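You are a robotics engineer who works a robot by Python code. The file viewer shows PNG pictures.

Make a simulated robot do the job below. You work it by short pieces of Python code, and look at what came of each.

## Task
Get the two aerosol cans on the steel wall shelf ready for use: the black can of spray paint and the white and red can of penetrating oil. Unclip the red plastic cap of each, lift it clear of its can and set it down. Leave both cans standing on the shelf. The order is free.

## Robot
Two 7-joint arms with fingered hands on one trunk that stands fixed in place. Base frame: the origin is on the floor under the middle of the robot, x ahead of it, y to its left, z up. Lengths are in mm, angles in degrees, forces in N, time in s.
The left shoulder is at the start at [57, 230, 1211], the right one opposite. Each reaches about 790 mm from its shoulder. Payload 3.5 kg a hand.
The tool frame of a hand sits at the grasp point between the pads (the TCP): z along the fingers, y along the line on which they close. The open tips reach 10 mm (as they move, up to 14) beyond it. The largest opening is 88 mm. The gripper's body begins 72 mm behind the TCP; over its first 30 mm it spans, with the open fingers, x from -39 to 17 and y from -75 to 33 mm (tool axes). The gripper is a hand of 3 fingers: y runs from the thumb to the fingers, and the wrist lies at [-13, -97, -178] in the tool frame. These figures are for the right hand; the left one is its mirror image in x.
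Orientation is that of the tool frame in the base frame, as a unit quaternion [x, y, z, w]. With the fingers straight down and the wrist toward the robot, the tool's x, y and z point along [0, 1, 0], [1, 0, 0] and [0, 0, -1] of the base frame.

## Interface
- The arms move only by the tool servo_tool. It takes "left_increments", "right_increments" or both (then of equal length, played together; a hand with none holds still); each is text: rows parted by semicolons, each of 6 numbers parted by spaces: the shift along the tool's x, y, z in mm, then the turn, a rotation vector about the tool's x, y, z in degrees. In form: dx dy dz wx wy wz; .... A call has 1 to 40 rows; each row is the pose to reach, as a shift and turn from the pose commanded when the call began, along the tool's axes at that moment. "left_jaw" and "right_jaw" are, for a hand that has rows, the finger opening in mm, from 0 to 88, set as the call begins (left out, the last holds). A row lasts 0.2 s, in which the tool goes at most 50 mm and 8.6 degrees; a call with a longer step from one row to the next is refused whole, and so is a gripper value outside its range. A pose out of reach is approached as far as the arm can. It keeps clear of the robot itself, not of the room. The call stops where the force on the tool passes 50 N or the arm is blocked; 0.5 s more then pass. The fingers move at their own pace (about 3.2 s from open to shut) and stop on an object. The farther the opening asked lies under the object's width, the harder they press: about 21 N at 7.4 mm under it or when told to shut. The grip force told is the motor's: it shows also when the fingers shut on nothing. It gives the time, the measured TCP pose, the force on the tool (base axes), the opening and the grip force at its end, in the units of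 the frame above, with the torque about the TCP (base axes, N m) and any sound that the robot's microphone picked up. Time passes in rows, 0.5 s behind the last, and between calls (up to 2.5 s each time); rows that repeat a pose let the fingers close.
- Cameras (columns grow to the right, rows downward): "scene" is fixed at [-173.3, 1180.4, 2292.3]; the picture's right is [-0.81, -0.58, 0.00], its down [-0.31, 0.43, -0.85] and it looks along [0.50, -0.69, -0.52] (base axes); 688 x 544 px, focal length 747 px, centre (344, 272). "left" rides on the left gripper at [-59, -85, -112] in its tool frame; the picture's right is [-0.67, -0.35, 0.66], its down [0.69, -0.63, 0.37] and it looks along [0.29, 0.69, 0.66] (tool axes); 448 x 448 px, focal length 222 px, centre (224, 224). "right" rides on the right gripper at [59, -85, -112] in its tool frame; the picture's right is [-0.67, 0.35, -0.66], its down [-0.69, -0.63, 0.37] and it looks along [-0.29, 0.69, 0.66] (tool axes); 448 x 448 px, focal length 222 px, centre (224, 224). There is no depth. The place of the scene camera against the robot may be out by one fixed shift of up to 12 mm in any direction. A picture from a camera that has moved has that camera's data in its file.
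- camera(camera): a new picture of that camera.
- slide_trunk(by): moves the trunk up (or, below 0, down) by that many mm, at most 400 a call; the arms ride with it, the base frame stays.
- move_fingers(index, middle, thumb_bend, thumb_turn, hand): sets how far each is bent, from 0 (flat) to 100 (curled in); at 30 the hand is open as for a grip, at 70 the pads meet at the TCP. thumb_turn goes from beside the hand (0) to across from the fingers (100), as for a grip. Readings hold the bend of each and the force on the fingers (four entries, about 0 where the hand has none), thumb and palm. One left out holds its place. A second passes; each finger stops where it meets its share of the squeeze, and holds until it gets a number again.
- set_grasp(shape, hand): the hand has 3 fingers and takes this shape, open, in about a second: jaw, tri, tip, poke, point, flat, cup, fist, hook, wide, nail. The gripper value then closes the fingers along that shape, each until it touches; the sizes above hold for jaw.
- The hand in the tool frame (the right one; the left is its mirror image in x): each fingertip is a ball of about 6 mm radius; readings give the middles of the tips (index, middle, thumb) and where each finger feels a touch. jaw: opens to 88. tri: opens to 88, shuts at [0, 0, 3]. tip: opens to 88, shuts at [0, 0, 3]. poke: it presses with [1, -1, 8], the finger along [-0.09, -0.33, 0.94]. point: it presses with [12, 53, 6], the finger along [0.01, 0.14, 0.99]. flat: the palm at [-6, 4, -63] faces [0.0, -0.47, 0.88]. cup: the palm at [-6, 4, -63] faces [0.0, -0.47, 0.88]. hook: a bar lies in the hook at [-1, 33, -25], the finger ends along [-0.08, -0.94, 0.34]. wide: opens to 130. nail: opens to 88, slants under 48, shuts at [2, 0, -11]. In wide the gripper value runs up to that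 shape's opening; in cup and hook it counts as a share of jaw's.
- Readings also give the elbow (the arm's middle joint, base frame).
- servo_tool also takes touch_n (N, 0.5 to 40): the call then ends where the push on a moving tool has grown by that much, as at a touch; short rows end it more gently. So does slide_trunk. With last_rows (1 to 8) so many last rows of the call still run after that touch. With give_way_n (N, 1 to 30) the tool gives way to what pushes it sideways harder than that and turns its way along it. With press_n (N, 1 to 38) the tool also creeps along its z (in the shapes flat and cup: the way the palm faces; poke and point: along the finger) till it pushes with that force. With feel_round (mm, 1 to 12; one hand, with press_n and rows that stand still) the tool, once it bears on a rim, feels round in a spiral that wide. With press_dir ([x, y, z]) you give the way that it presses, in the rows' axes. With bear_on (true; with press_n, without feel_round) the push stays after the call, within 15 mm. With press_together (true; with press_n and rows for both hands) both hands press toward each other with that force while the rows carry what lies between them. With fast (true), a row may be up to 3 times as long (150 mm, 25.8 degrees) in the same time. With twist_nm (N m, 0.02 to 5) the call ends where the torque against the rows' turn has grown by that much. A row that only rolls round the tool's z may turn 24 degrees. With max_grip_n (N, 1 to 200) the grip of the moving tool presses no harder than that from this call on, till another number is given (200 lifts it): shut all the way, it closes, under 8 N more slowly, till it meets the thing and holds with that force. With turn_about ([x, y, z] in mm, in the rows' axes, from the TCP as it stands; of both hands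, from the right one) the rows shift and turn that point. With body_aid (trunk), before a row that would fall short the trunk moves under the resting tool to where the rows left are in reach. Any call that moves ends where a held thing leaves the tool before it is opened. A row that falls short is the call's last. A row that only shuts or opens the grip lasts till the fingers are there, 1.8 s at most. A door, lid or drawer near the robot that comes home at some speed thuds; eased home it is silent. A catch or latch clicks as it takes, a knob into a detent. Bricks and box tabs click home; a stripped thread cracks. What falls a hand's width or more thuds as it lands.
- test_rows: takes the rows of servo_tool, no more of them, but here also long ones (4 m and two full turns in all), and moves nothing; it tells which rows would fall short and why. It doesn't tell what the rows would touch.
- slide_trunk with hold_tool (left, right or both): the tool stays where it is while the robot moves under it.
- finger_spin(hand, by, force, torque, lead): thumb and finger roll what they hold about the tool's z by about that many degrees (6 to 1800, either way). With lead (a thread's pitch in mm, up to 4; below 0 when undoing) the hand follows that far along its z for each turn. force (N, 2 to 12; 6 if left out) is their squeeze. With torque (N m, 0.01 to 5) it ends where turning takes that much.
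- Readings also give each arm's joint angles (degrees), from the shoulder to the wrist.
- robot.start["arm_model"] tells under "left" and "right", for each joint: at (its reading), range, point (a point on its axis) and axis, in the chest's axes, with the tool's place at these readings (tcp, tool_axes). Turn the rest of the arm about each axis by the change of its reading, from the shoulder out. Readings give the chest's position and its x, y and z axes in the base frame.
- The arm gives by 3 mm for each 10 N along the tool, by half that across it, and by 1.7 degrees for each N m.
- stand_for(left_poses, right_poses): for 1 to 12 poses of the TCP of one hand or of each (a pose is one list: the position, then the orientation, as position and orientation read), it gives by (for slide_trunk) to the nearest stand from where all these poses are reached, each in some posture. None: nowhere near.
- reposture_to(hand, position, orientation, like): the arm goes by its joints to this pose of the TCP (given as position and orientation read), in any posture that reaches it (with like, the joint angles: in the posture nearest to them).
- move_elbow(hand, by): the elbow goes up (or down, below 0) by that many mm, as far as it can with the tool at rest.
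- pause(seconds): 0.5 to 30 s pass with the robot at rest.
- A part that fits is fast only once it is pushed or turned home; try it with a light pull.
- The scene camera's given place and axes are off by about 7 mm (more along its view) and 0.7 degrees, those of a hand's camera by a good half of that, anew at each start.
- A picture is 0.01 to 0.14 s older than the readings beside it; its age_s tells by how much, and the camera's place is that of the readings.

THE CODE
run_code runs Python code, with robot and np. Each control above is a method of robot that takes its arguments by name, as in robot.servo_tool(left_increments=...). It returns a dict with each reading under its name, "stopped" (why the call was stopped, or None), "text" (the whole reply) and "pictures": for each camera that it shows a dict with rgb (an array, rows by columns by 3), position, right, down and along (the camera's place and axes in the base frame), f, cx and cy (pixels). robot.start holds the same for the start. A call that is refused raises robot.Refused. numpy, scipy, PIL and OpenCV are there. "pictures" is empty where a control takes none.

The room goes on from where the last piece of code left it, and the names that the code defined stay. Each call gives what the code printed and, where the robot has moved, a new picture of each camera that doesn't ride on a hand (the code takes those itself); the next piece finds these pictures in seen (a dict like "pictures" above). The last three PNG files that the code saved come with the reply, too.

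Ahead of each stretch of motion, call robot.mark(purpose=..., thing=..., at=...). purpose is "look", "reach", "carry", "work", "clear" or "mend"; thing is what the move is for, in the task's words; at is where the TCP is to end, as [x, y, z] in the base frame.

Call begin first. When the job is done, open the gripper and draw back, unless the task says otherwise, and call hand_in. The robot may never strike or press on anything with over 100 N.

Request:
begin()

```text
The code runs in /workdir/runs/start0.
clock: 0.0
left_position: [437.9, 238.9, 1465.3]
left_orientation: [0.707, 0.708, 0.0, -0.001]
left_contact_force: [-0.4, 0.3, 0.0]
left_ft_torque: [-0.02, 0.0, 0.0]
left_grip_width: 87.6
left_grip_force: 0.0
left_shape: jaw
left_bend: [30.0, 30.0, 30.0, 97.0]
left_finger forces: [0.0, 0.0, 0.1, 0.1, 0.0, 0.1]
left_fingertips: [[-5.4, 49.2, 2.5], [8.7, 49.8, 2.7], [0.6, -49.9, 0.9]]
left_joint angles: [143.6, 67.8, -76.1, 68.8, 152.1, -137.0, 86.4]
left_elbow: [201.9, 384.1, 1428.2]
right_position: [261.3, -240.8, 1371.7]
right_orientation: [0.707, 0.707, 0.0, -0.002]
right_contact_force: [0.2, -0.4, -0.3]
right_ft_torque: [0.0, 0.01, 0.0]
right_grip_width: 87.6
right_grip_force: 0.0
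right_shape: jaw
right_bend: [30.0, 30.0, 30.0, 97.0]
right_finger forces: [0.0, 0.0, 0.1, 0.0, 0.0, 0.0]
right_fingertips: [[5.1, 49.0, 1.8], [-8.4, 50.1, 3.0], [0.1, -49.4, 1.1]]
right_joint angles: [148.4, 93.1, -68.2, 116.8, -115.2, 141.9, -172.5]
right_elbow: [117.1, -473.2, 1373.1]
trunk travel left (down, up): [-257.0, 198.0]
chest position: [3.7, -1.4, 1180.5]
chest axes: [[0.9943, 0.0, -0.1062], [0.0, 1.0, 0.0002], [0.1062, -0.0002, 0.9943]]
at 0 s; pictures: scene
```

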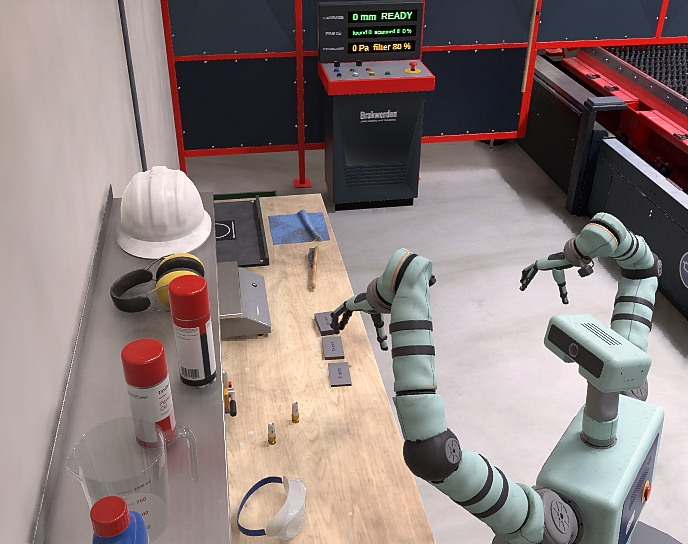

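```python
from PIL import Image
import json
print({k:v for k,v in robot.start.items() if k not in('pictures','text')})
P={}
for c in ['scene','left','right']:
    r=robot.camera(camera=c)
    p=r['pictures'][c]; P[c]=p
    print(c,{k:v for k,v in p.items() if k!='rgb'})
    im=Image.fromarray(p['rgb']); 
    im=im.resize((im.width*2,im.height*2),Image.LANCZOS); im.save(c+'.png')
```

```text
{'stopped': None, 'clock': 0.0, 'left_position': [437.9, 238.9, 1465.3], 'left_orientation': [0.707, 0.708, 0.0, -0.001], 'left_contact_force': [-0.4, 0.3, 0.0], 'left_ft_torque': [-0.02, 0.0, 0.0], 'left_grip_width': 87.6, 'left_grip_force': 0.0, 'left_shape': 'jaw', 'left_bend': [30.0, 30.0, 30.0, 97.0], 'left_finger forces': [0.0, 0.0, 0.1, 0.1, 0.0, 0.1], 'left_fingertips': [[-5.4, 49.2, 2.5], [8.7, 49.8, 2.7], [0.6, -49.9, 0.9]], 'left_joint angles': [143.6, 67.8, -76.1, 68.8, 152.1, -137.0, 86.4], 'left_elbow': [201.9, 384.1, 1428.2], 'right_position': [261.3, -240.8, 1371.7], 'right_orientation': [0.707, 0.707, 0.0, -0.002], 'right_contact_force': [0.2, -0.4, -0.3], 'right_ft_torque': [0.0, 0.01, 0.0], 'right_grip_width': 87.6, 'right_grip_force': 0.0, 'right_shape': 'jaw', 'right_bend': [30.0, 30.0, 30.0, 97.0], 'right_finger forces': [0.0, 0.0, 0.1, 0.0, 0.0, 0.0], 'right_fingertips': [[5.1, 49.0, 1.8], [-8.4, 50.1, 3.0], [0.1, -49.4, 1.1]], 'right_joint angles': [148.4, 93.1, -68.2, 116.8, -115.2, 141.9, -172.5], 'right_elbow': [117.1, -473.2, 1373.1], 'trunk travel left (down, up)': [-257.0, 198.0], 'chest position': [3.7, -1.4, 1180.5], 'chest axes': [[0.9943, 0.0, -0.1062], [0.0, 1.0, 0.0002], [0.1062, -0.0002, 0.9943]], 'arm_model': {'left': {'at': [143.64, 67.81, -76.11, 68.78, 152.05, -136.98, 86.37], 'range': [[-66.0, 170.0], [-23.0, 147.0], [-147.0, 147.0], [2.0, 144.0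], [-164.0, 164.0], [-164.0, 164.0], [-172.0, 172.0]], 'point': [[37.8, 173.3, 1.0], [49.5, 230.0, 35.3], [83.4, 283.1, 100.1], [169.6, 383.6, 266.7], [210.9, 358.4, 349.5], [282.7, 253.1, 496.3], [320.3, 253.1, 456.2]], 'axis': [[0.0005, -0.9554, -0.2953], [-0.8064, -0.175, 0.5649], [-0.3748, -0.5876, -0.7171], [0.8926, -0.0197, -0.4504], [-0.3692, 0.5414, -0.7554], [-0.9725, -0.0552, -0.2264], [-0.6842, 0.0005, 0.7293]], 'slides': [False, False, False, False, False, False, False], 'tcp': [398.1, 240.3, 330.0], 'tool_axes': [[-0.0002, 1.0, -0.0009], [0.9942, 0.0003, 0.1075], [0.1075, -0.0009, -0.9942]]}, 'right': {'at': [148.36, 93.14, -68.17, 116.83, -115.23, 141.9, -172.52], 'range': [[-66.0, 170.0], [-23.0, 147.0], [-147.0, 147.0], [2.0, 144.0], [-164.0, 164.0], [-164.0, 164.0], [-172.0, 172.0]], 'point': [[37.8, -172.8, 1.1], [48.2, -229.3, 36.3], [59.6, -307.4, 80.1], [90.7, -475.5, 206.8], [103.4, -414.7, 280.0], [119.0, -252.1, 385.3], [156.6, -252.1, 345.2]], 'axis': [[-0.0005, -0.9553, 0.2957], [0.8522, -0.1552, -0.4997], [0.1265, -0.8656, 0.4845], [-0.9799, -0.033, 0.1969], [0.0807, 0.8366, 0.5419], [0.2591, 0.859, -0.4416], [0.6833, 0.0008, -0.7302]], 'slides': [False, False, False, False, False, False, False], 'tcp': [234.3, -239.3, 218.8], 'tool_axes': [[-0.0004, 1.0, 0.0007], [0.9943, 0.0003, 0.1063], [0.1063, 0.0008, -0.9943]]}}}
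scene {'position': array([-173.3, 1180.4, 2292.3]), 'right': array([-0.8112, -0.5848,  0.    ]), 'down': array([-0.3069,  0.4257, -0.8512]), 'along': array([ 0.4978, -0.6905, -0.5248]), 'f': 747.3, 'cx': 344.0, 'cy': 272.0, 'age_s': 0.029}
left {'position': array([ 352.5,  181.7, 1576.3]), 'right': array([-0.3502, -0.6698, -0.6548]), 'down': array([-0.6312,  0.6851, -0.3634]), 'along': array([ 0.6921,  0.286 , -0.6627]), 'f': 222.2, 'cx': 224.0, 'cy': 224.0, 'age_s': 0.037}
right {'position': array([ 177.6, -181.4, 1483.8]), 'right': array([ 0.3489, -0.6697,  0.6555]), 'down': array([-0.6301, -0.6854, -0.3649]), 'along': array([ 0.6937, -0.2857, -0.6612]), 'f': 222.2, 'cx': 224.0, 'cy': 224.0, 'age_s': 0.055}
at 0 s; pictures: scene.png, left.png, right.png
```

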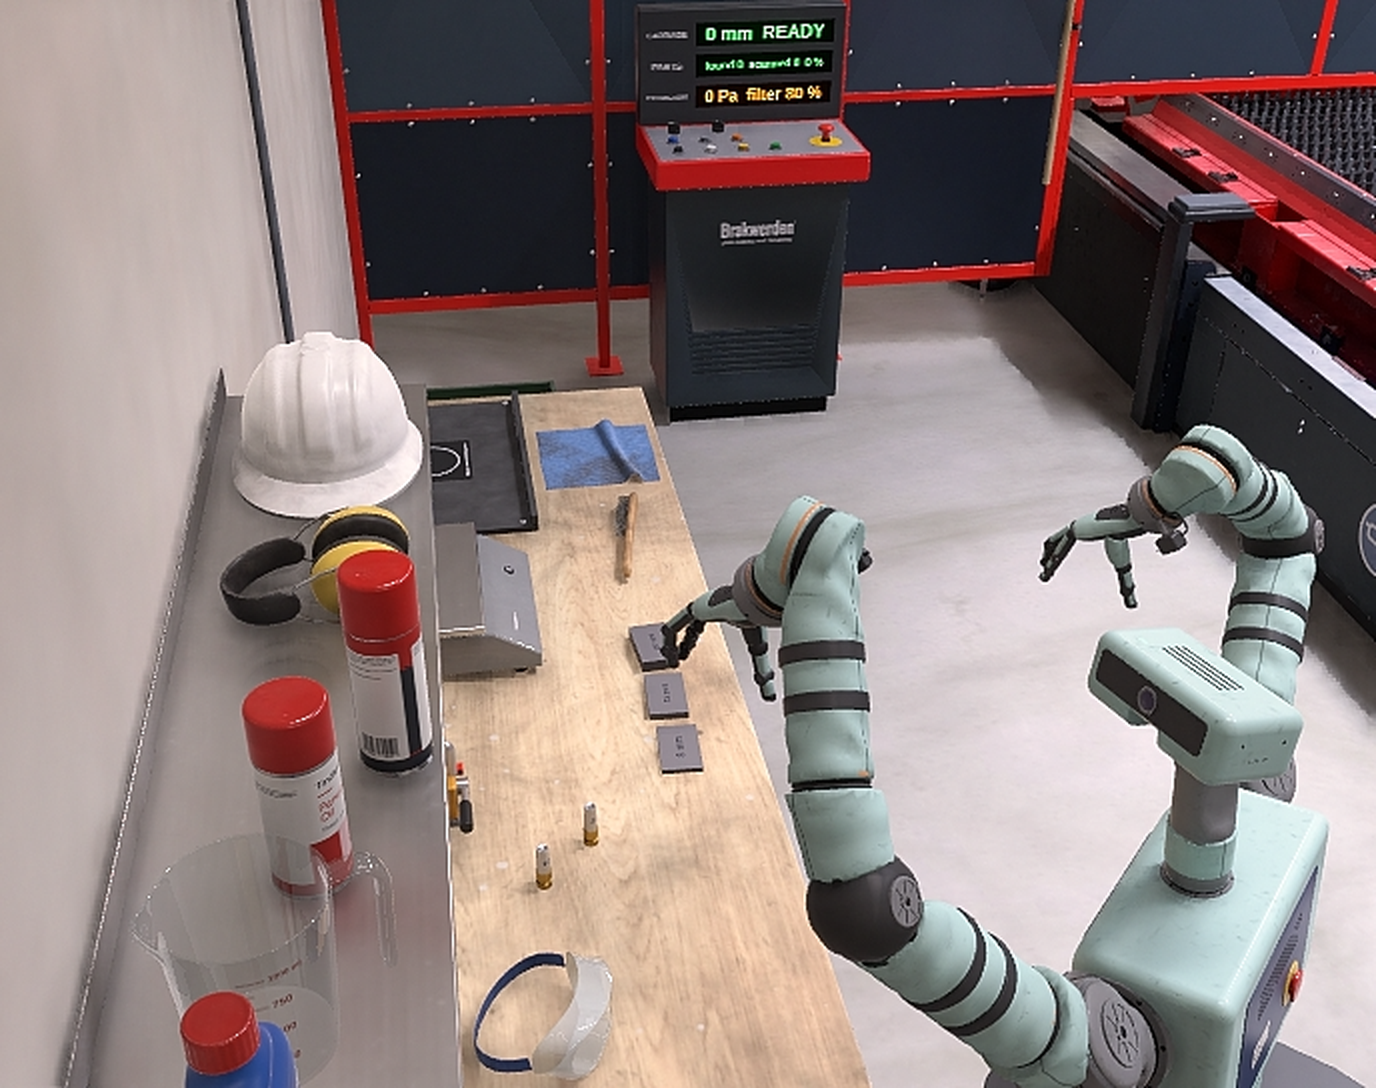

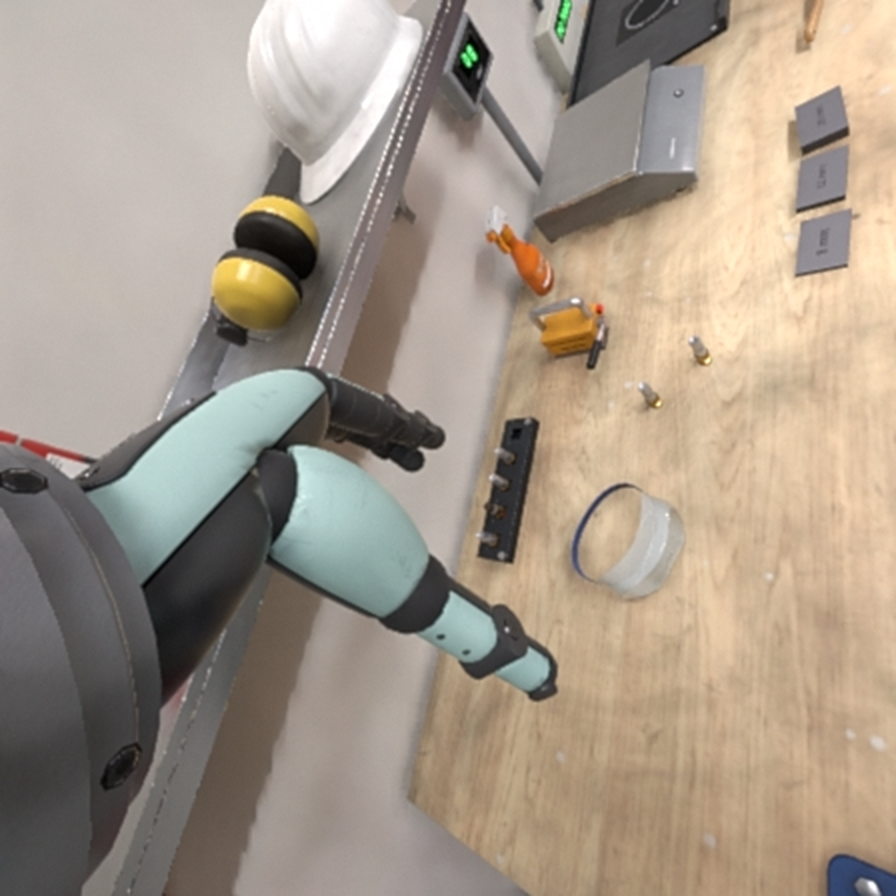

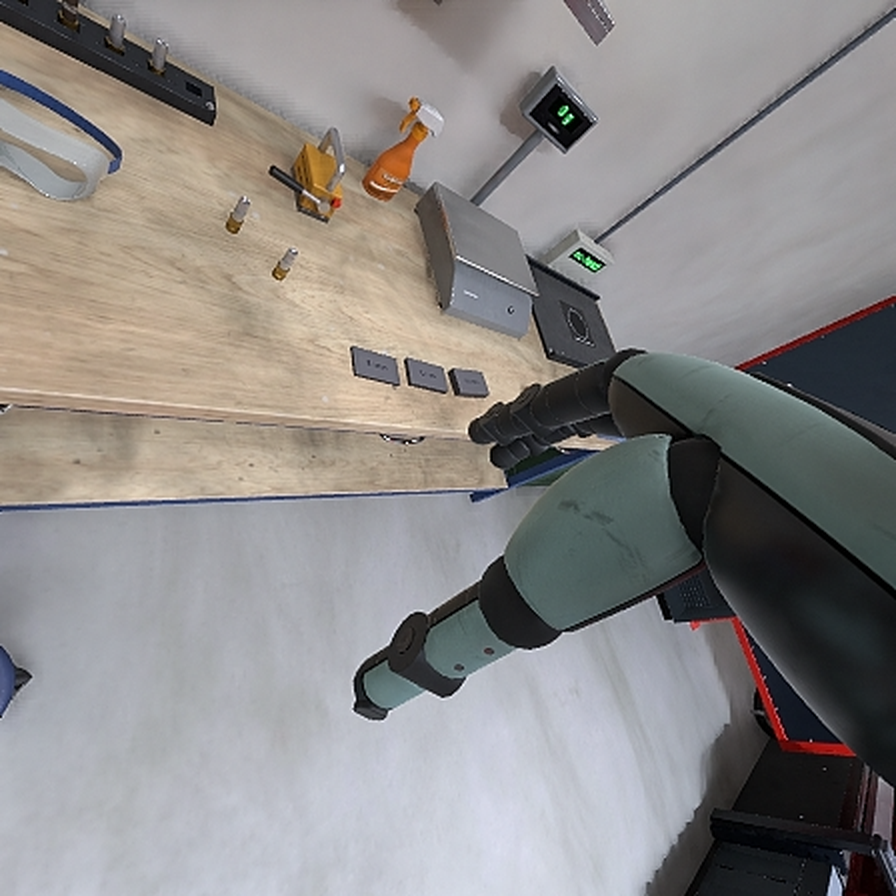

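```python
from scipy.spatial.transform import Rotation as Rot
from PIL import ImageDraw
def ray(p,u,v):
    d=p['along']+p['right']*(u-p['cx'])/p['f']+p['down']*(v-p['cy'])/p['f']
    return np.array(p['position'],float),d/np.linalg.norm(d)
def proj(p,X):
    X=np.atleast_2d(X)-p['position']
    z=X@p['along']
    return np.c_[p['cx']+p['f']*(X@p['right'])/z,p['cy']+p['f']*(X@p['down'])/z]
def tri(*rs):
    A=np.zeros((3,3));b=np.zeros(3)
    for o,d in rs:
        M=np.eye(3)-np.outer(d,d);A+=M;b+=M@o
    X=np.linalg.solve(A,b)
    return X,[round(np.linalg.norm(np.cross(X-o,d)),1) for o,d in rs]
def onz(p,u,v,z):
    o,d=ray(p,u,v);return o+d*(z-o[2])/d[2]
def crop(p,box,s,name,grid=20,pts=None):
    im=Image.fromarray(p['rgb']).crop(box).resize(((box[2]-box[0])*s,(box[3]-box[1])*s),Image.BICUBIC)
    dr=ImageDraw.Draw(im)
    if grid:
        for u in range((box[0]//grid+1)*grid,box[2],grid):
            x=(u-box[0])*s; dr.line([(x,0),(x,8)],fill=(0,255,0)); dr.text((x+2,8),str(u),fill=(0,255,0))
        for v in range((box[1]//grid+1)*grid,box[3],grid):
            y=(v-box[1])*s; dr.line([(0,y),(8,y)],fill=(0,255,0)); dr.text((10,y-4),str(v),fill=(0,255,0))
    if pts is not None:
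        for u,v in pts:
            x=(u-box[0])*s;y=(v-box[1])*s
            dr.ellipse([x-1,y-1,x+1,y+1],fill=(0,255,255))
    im.save(name)
np.set_printoptions(precision=2,suppress=True,linewidth=150)
S,L,R_=P['scene'],P['left'],P['right']
print('nozzle1',tri(ray(S,544/2,884/2),ray(L,657/2,403/2),ray(R_,232/2,229/2)))
print('nozzle2',tri(ray(S,591/2,842/2),ray(L,706/2,360/2),ray(R_,278/2,275/2)))
print('plate corner',tri(ray(S,703/2,768/2),ray(L,848/2,266/2),ray(R_,354/2,375/2)))
print('muff',tri(ray(S,355/2,575/2),ray(L,257/2,290/2)))
crop(S,(90,250,250,470),6,'a.png')
crop(L,(0,140,200,340),5,'b.png')
```

```text
nozzle1 (array([821.86, 110.05, 861.35]), [np.float64(11.3), np.float64(14.8), np.float64(3.7)])
nozzle2 (array([822.7 ,   8.95, 860.61]), [np.float64(11.4), np.float64(15.8), np.float64(4.8)])
plate corner (array([ 783.89, -206.96,  860.17]), [np.float64(14.7), np.float64(16.7), np.float64(2.6)])
muff (array([ 855.97,  336.43, 1459.31]), [np.float64(2.1), np.float64(2.1)])
at 0 s; pictures: a.png, b.png
```

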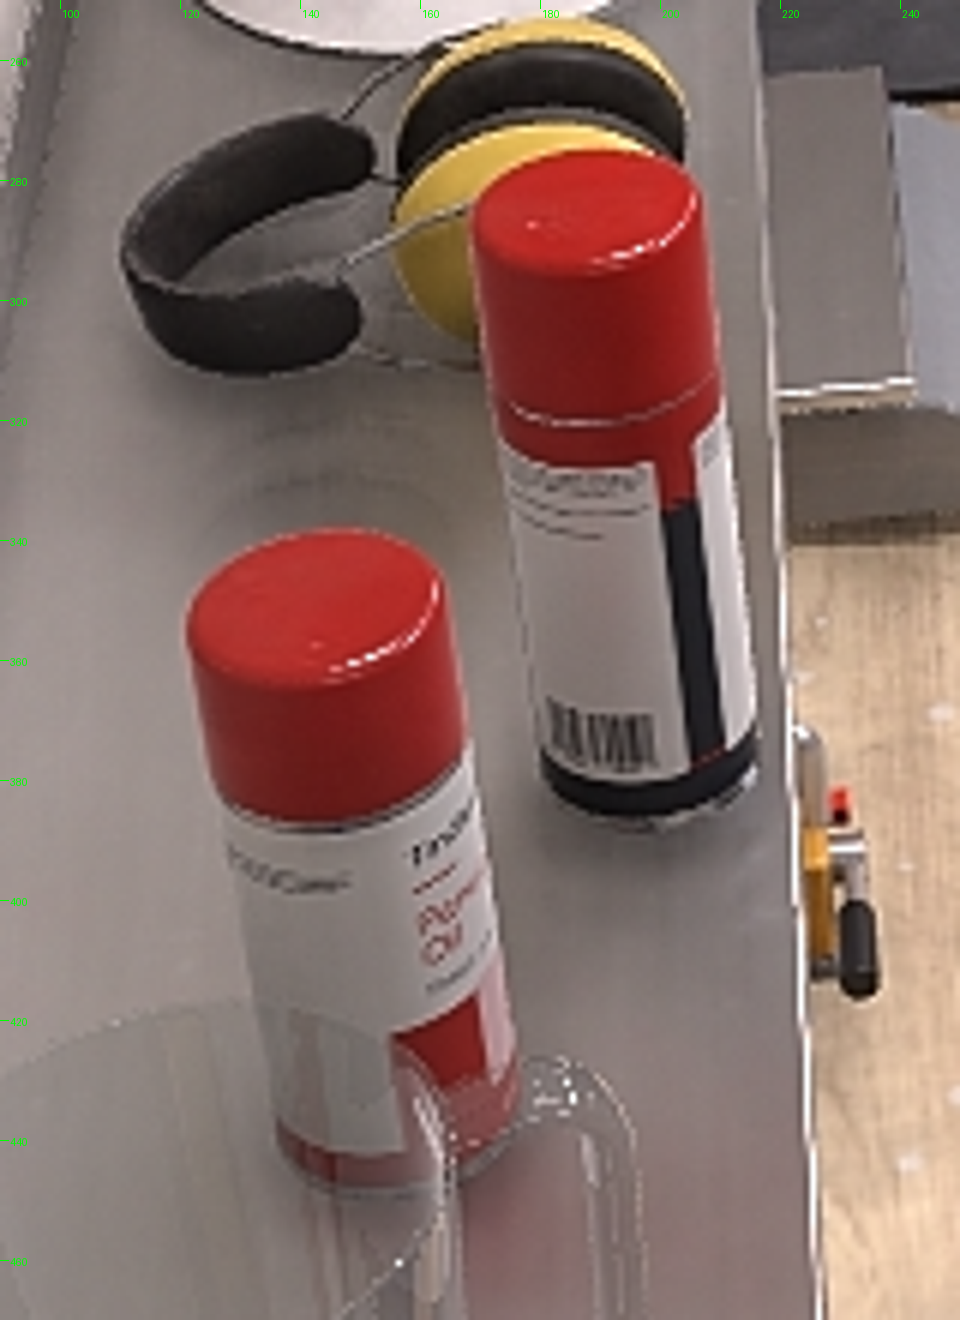

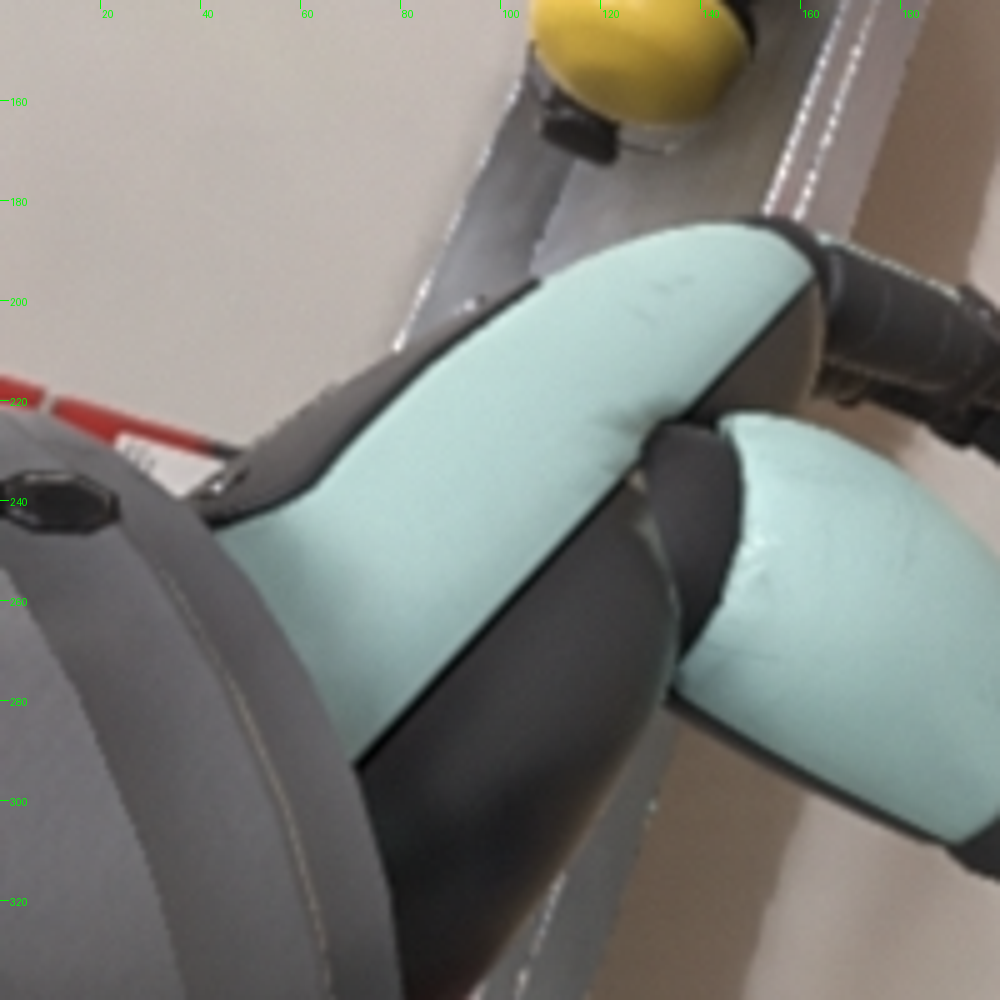

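```python
for z in (1400,1420,1440):
    print(z,'black base',onz(S,198,375,z),'oil base',onz(S,156,435,z),'edge',onz(S,214,200,z),onz(S,229,540,z),'back',onz(S,114,198,z),onz(S,45,540,z))
print('table edge',onz(S,321,194,860),onz(S,436,543,860))
def pose(r,h): return np.array(r[h+'_position']),Rot.from_quat(r[h+'_orientation'])
st=robot.start
pts=[]
for h in('left','right'):
    p,Rr=pose(st,h)
    T=p+Rr.apply(np.array(st[h+'_fingertips']))
    print(h,T,proj(S,T)); pts+=list(proj(S,T))
crop(S,(310,270,430,370),8,'a.png',10,pts)
crop(S,(500,220,620,320),8,'b.png',10,pts)
crop(S,(20,380,260,544),5,'c.png',20)
```

```text
1400 black base [ 679.9   461.17 1400.  ] oil base [ 624.14  614.56 1400.  ] edge [1173.82  -88.73 1400.  ] [ 377.7   698.98 1400.  ] back [1402.33   60.92 1400.  ] [ 592.41  853.77 1400.  ]
1420 black base [ 660.78  477.29 1420.  ] oil base [ 606.27  627.25 1420.  ] edge [1143.62  -60.28 1420.  ] [ 365.35  709.77 1420.  ] back [1367.01   86.01 1420.  ] [ 575.25  861.09 1420.  ]
1440 black base [ 641.65  493.41 1440.  ] oil base [ 588.39  639.93 1440.  ] edge [1113.43  -31.83 1440.  ] [ 353.    720.56 1440.  ] back [1331.69  111.1  1440.  ] [ 558.09  868.41 1440.  ]
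table edge [ 1649.45 -1175.04   860.  ] [319.28 135.37 860.  ]
left [[ 487.1   233.57 1462.72]
 [ 487.68  247.67 1462.54]
 [ 388.    239.43 1464.47]] [[353.48 324.91]
 [348.92 328.44]
 [396.04 344.24]]
right [[ 310.29 -235.69 1369.78]
 [ 311.39 -249.19 1368.53]
 [ 211.9  -240.7  1370.74]] [[535.29 286.92]
 [537.17 284.64]
 [577.93 299.63]]
at 0 s; pictures: a.png, b.png, c.png
```

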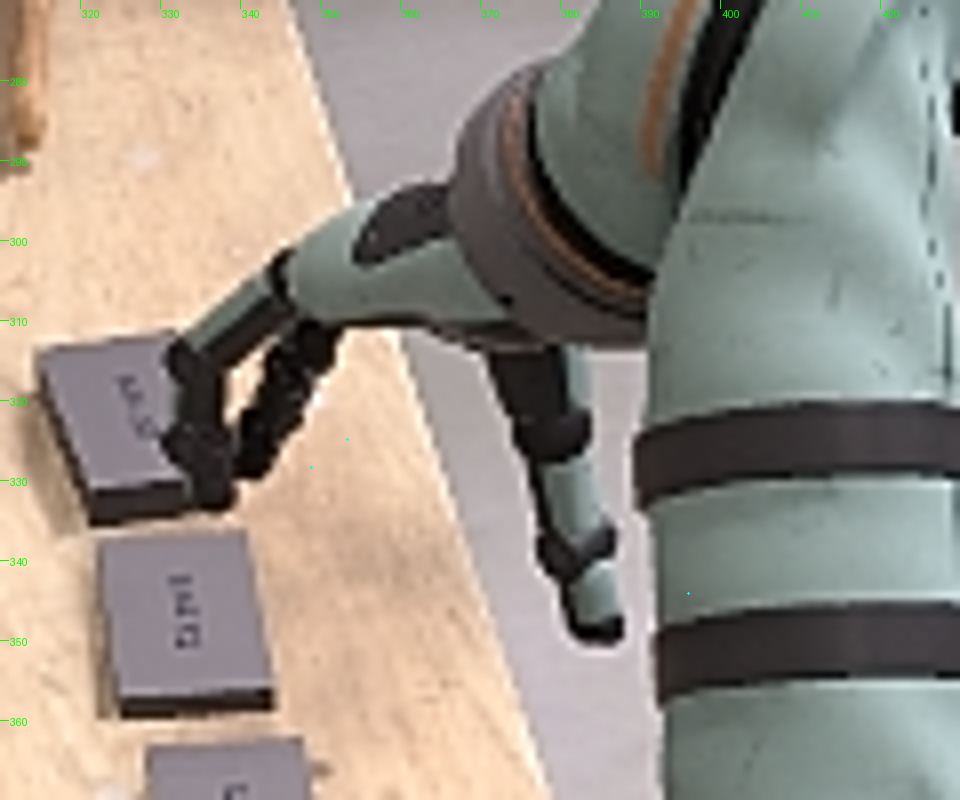

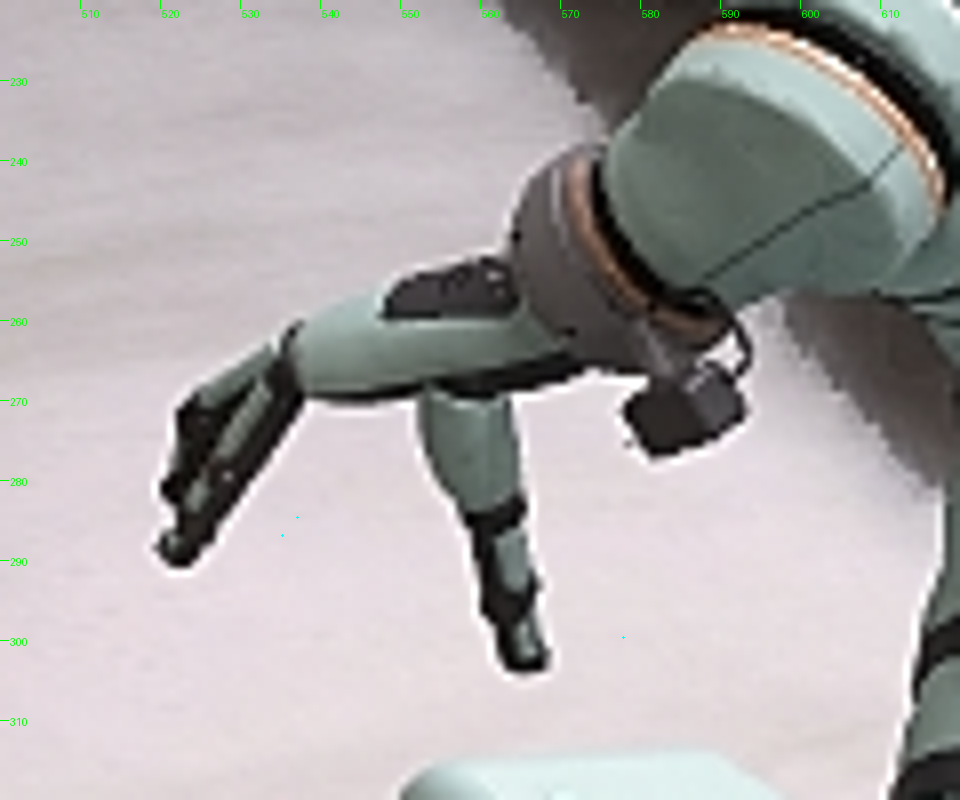

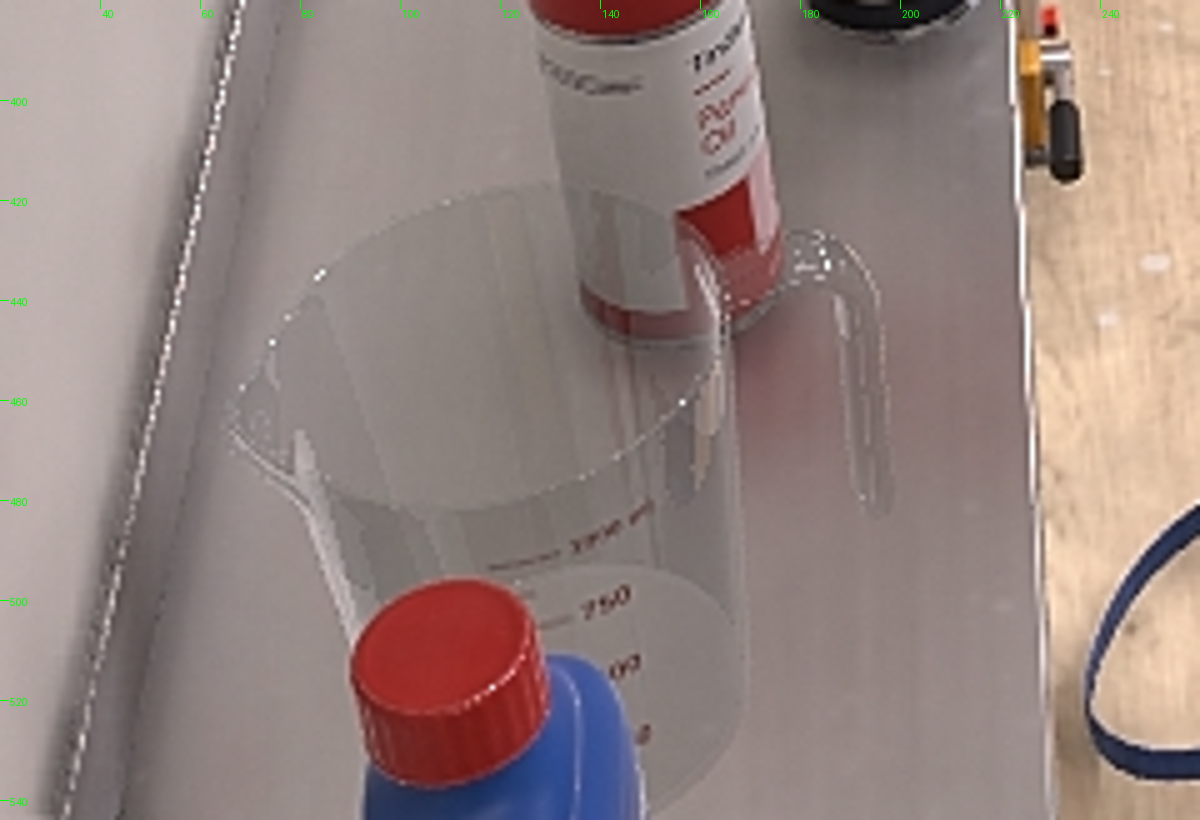

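```python
crop(S,(200,180,380,460),5,'a.png',10)
crop(L,(220,0,448,220),5,'b.png',10)
crop(R_,(90,0,320,220),5,'c.png',10)
```

```text
at 0 s; pictures: a.png, b.png, c.png
```

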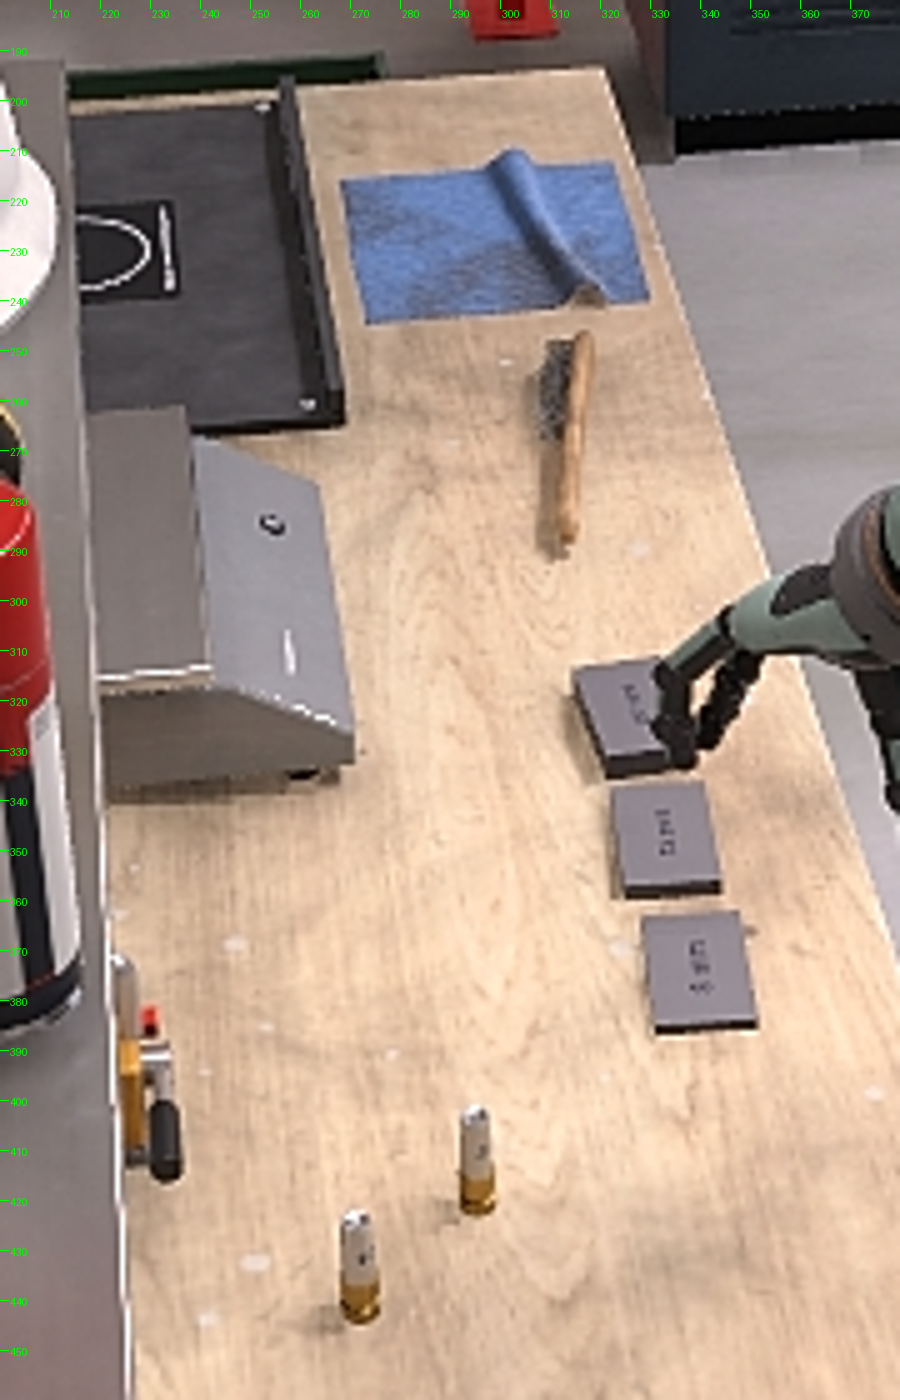

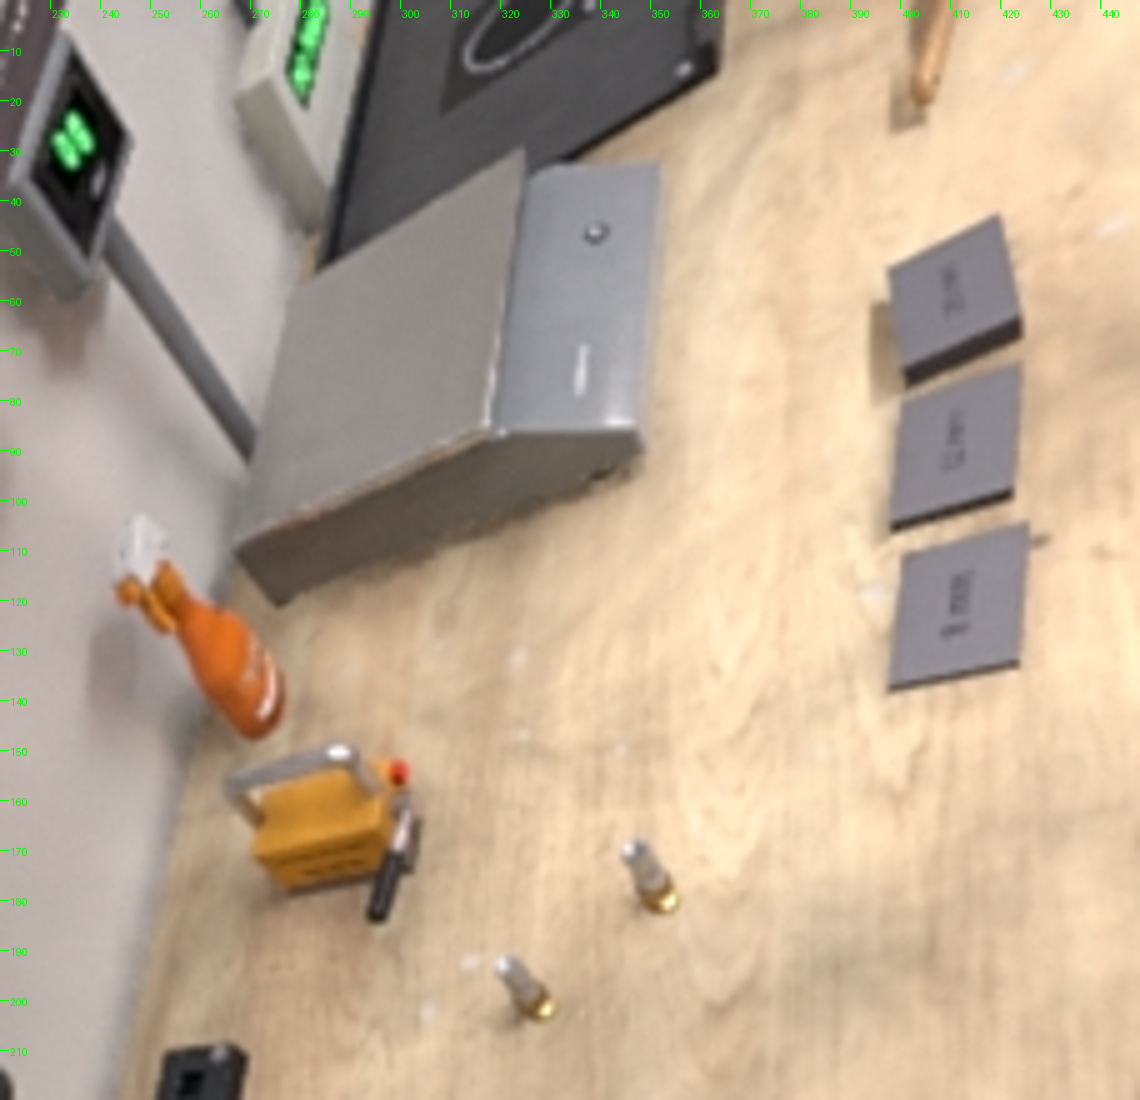

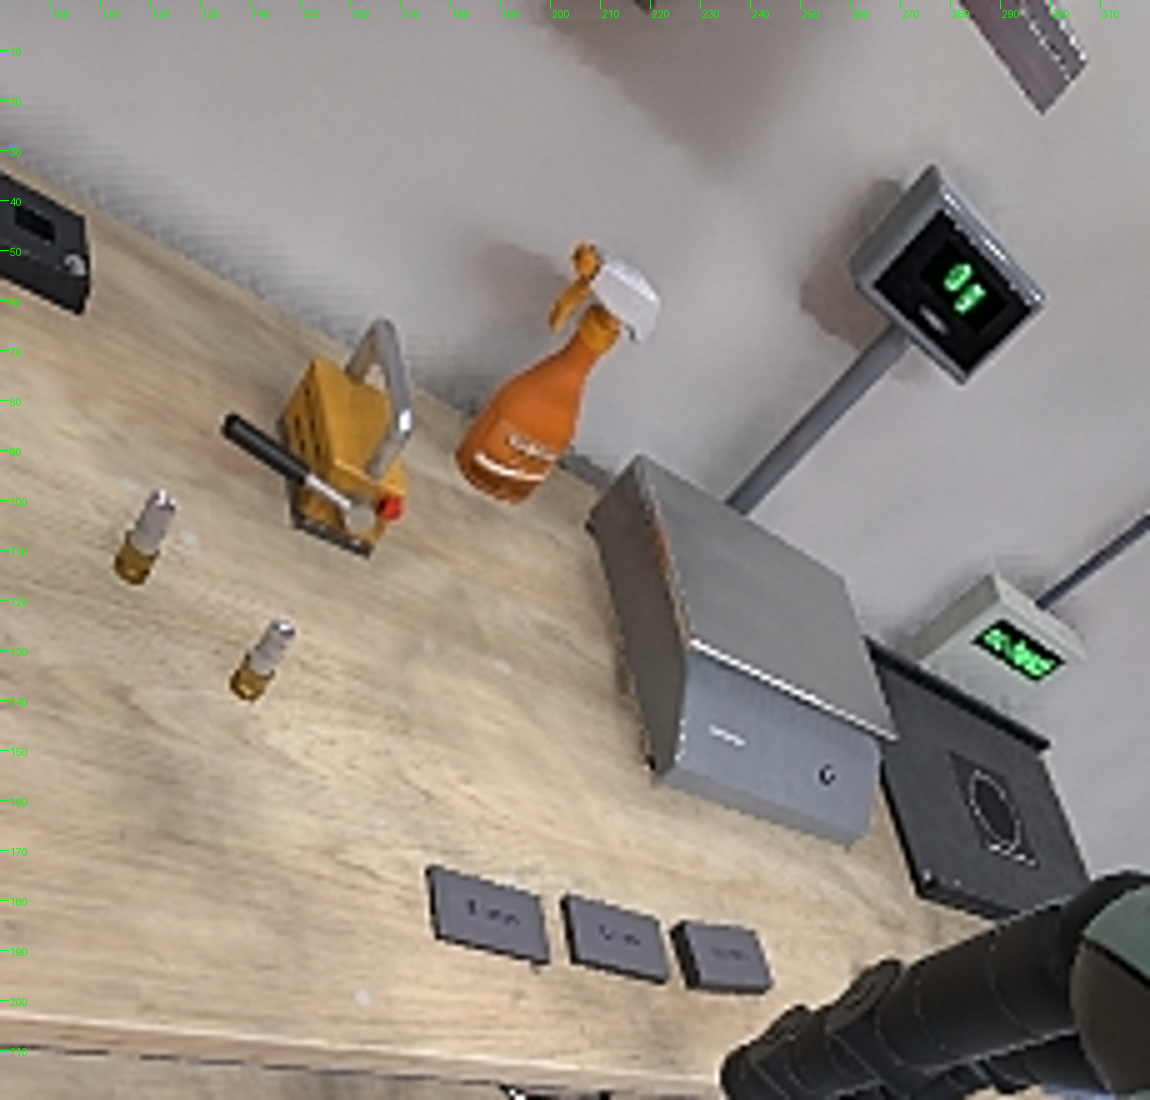

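```python
from scipy.optimize import least_squares
F={'n1':[(271.2,423.6),(321,193.2),(122.4,99.6)],'n2':[(295.2,402.6),(346.8,170.2),(146.6,125.6)],
'red':[(230,384),(299.6,154.4),(168.2,101.4)],'btn':[(254.4,284.8),(339.2,46.6),(255.4,155)],
'far':[(236.6,261.4),(324.6,30),(269.2,147.6)],'near':[(242.2,313.4),(317.4,85),(228.6,128.2)],
'p1':[(328.4,363.2),(400.8,111),(198.2,179.2)],'p2':[(347.6,362.2),(425.6,104.2),(200,192.2)],
'p3':[(351.4,384.2),(423.6,132),(177.6,187.2)],'p4':[(331,385.2),(397.6,137.2),(176.2,173.2)],
'screw':[(261.4,260.8),(356.8,13.6),(275.8,176)],'shelfc':[(212.6,192.4),None,(307.2,12.4)]}
def corr(p,c):
    M=np.c_[p['right'],p['down'],p['along']]
    U,_,Vt=np.linalg.svd(M);M=U@Vt
    q=dict(p);q['position']=np.array(p['position'])+M@c[:3]
    M2=M@Rot.from_rotvec(np.radians(c[3:])).as_matrix()
    q['right'],q['down'],q['along']=M2.T
    return q
tipsW=[]
for h in('left','right'):
    p,Rr=pose(st,h); tipsW+=list(p+Rr.apply(np.array(st[h+'_fingertips'])))
tipsW=np.array(tipsW)
tipobs=np.array([(341.3,327.3),(336.3,331),(384.5,347.3),(522.3,288.5),(524.3,286.3),(565.3,301.6)])
cams=[S,L,R_];names=list(F)
X0=[tri(*[ray(c,*uv) for c,uv in zip(cams,F[n]) if uv])[0] for n in names]
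sig=[np.array([7,7,10,.6,.6,.6]),np.array([3,3,4,.35,.35,.35]),np.array([3,3,4,.35,.35,.35])]
def res(x):
    cs=[corr(c,x[6*i:6*i+6]) for i,c in enumerate(cams)]
    r=[x[6*i:6*i+6]/sig[i] for i in range(3)]
    X=x[18:].reshape(-1,3)
    for n,Xn in zip(names,X):
        for c,uv in zip(cs,F[n]):
            if uv: r.append((proj(c,Xn)[0]-uv)/0.5)
    r.append(((proj(cs[0],tipsW)-tipobs)/0.7).ravel())
    return np.concatenate(r)
sol=least_squares(res,np.r_[np.zeros(18),np.ravel(X0)])
print(sol.cost,sol.x[:18].reshape(3,6))
for n,X in zip(names,sol.x[18:].reshape(-1,3)):print(n,X)
print(sol.fun[18:])
C={'scene':sol.x[:6],'left':sol.x[6:12],'right':sol.x[12:18]}
Sc,Lc,Rc=[corr(P[k],C[k]) for k in('scene','left','right')]
print(proj(Lc,tipsW[:3]),proj(L,tipsW[:3]),proj(Rc,tipsW[3:]),proj(R_,tipsW[3:]))
crop(L,(100,0,260,200),5,'a.png',10)
crop(L,(180,190,300,360),6,'b.png',10,proj(Lc,tipsW[:3]))
crop(R_,(160,190,280,370),6,'c.png',10,proj(Rc,tipsW[3:]))
```

```text
7.415084447535306 [[ 1.8  -6.3   1.33 -0.06  0.86  0.03]
 [-0.53 -1.89 -3.99  0.5   0.09 -0.25]
 [-1.44  0.1   1.42 -0.15 -0.16 -0.11]]
n1 [797.57 102.44 948.49]
n2 [797.53   2.97 947.35]
red [995.56  42.9  942.28]
btn [1268.5  -376.29  947.68]
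far [1373.17 -407.56  986.59]
near [1149.28 -185.58  987.44]
p1 [ 866.24 -242.22  890.22]
p2 [ 823.34 -280.97  888.94]
p3 [ 759.06 -207.05  886.26]
p4 [ 803.61 -168.33  887.09]
screw [1415.39 -579.81  892.34]
shelfc [1141.61 -101.4  1431.17]
[ 0.11 -0.09 -0.21  0.19  0.07  0.12 -0.09  0.29  0.17 -0.49 -0.19 -0.18  0.02  0.07  0.09  0.26  0.37 -0.13  0.17  0.23 -0.35 -0.08  0.22  0.14
 -0.17  0.35  0.16 -0.29  0.09 -0.19  0.35  0.59 -0.73 -0.35  0.34  0.2   0.01  0.   -0.15 -0.38 -0.49  0.16 -0.03 -0.08  0.02  0.05 -0.04  0.04
 -0.32 -0.21  0.31  0.34  0.15 -0.06 -0.22 -0.11  0.19  0.03 -0.12 -0.01 -0.05 -0.44  0.31  0.35 -0.12 -0.11  0.08 -0.37 -0.4   0.01  0.02  0.22
  0.64  0.01 -0.94 -0.66  0.58  0.29  0.4   0.15 -0.41 -0.29]
[[215.4  218.48]
 [204.5  229.46]
 [265.56 337.86]] [[214.89 214.12]
 [203.84 225.43]
 [266.68 335.47]] [[236.09 217.44]
 [245.96 228.35]
 [183.58 340.35]] [[233.61 218.18]
 [243.49 228.98]
 [180.84 339.99]]
at 0 s; pictures: a.png, b.png, c.png
```

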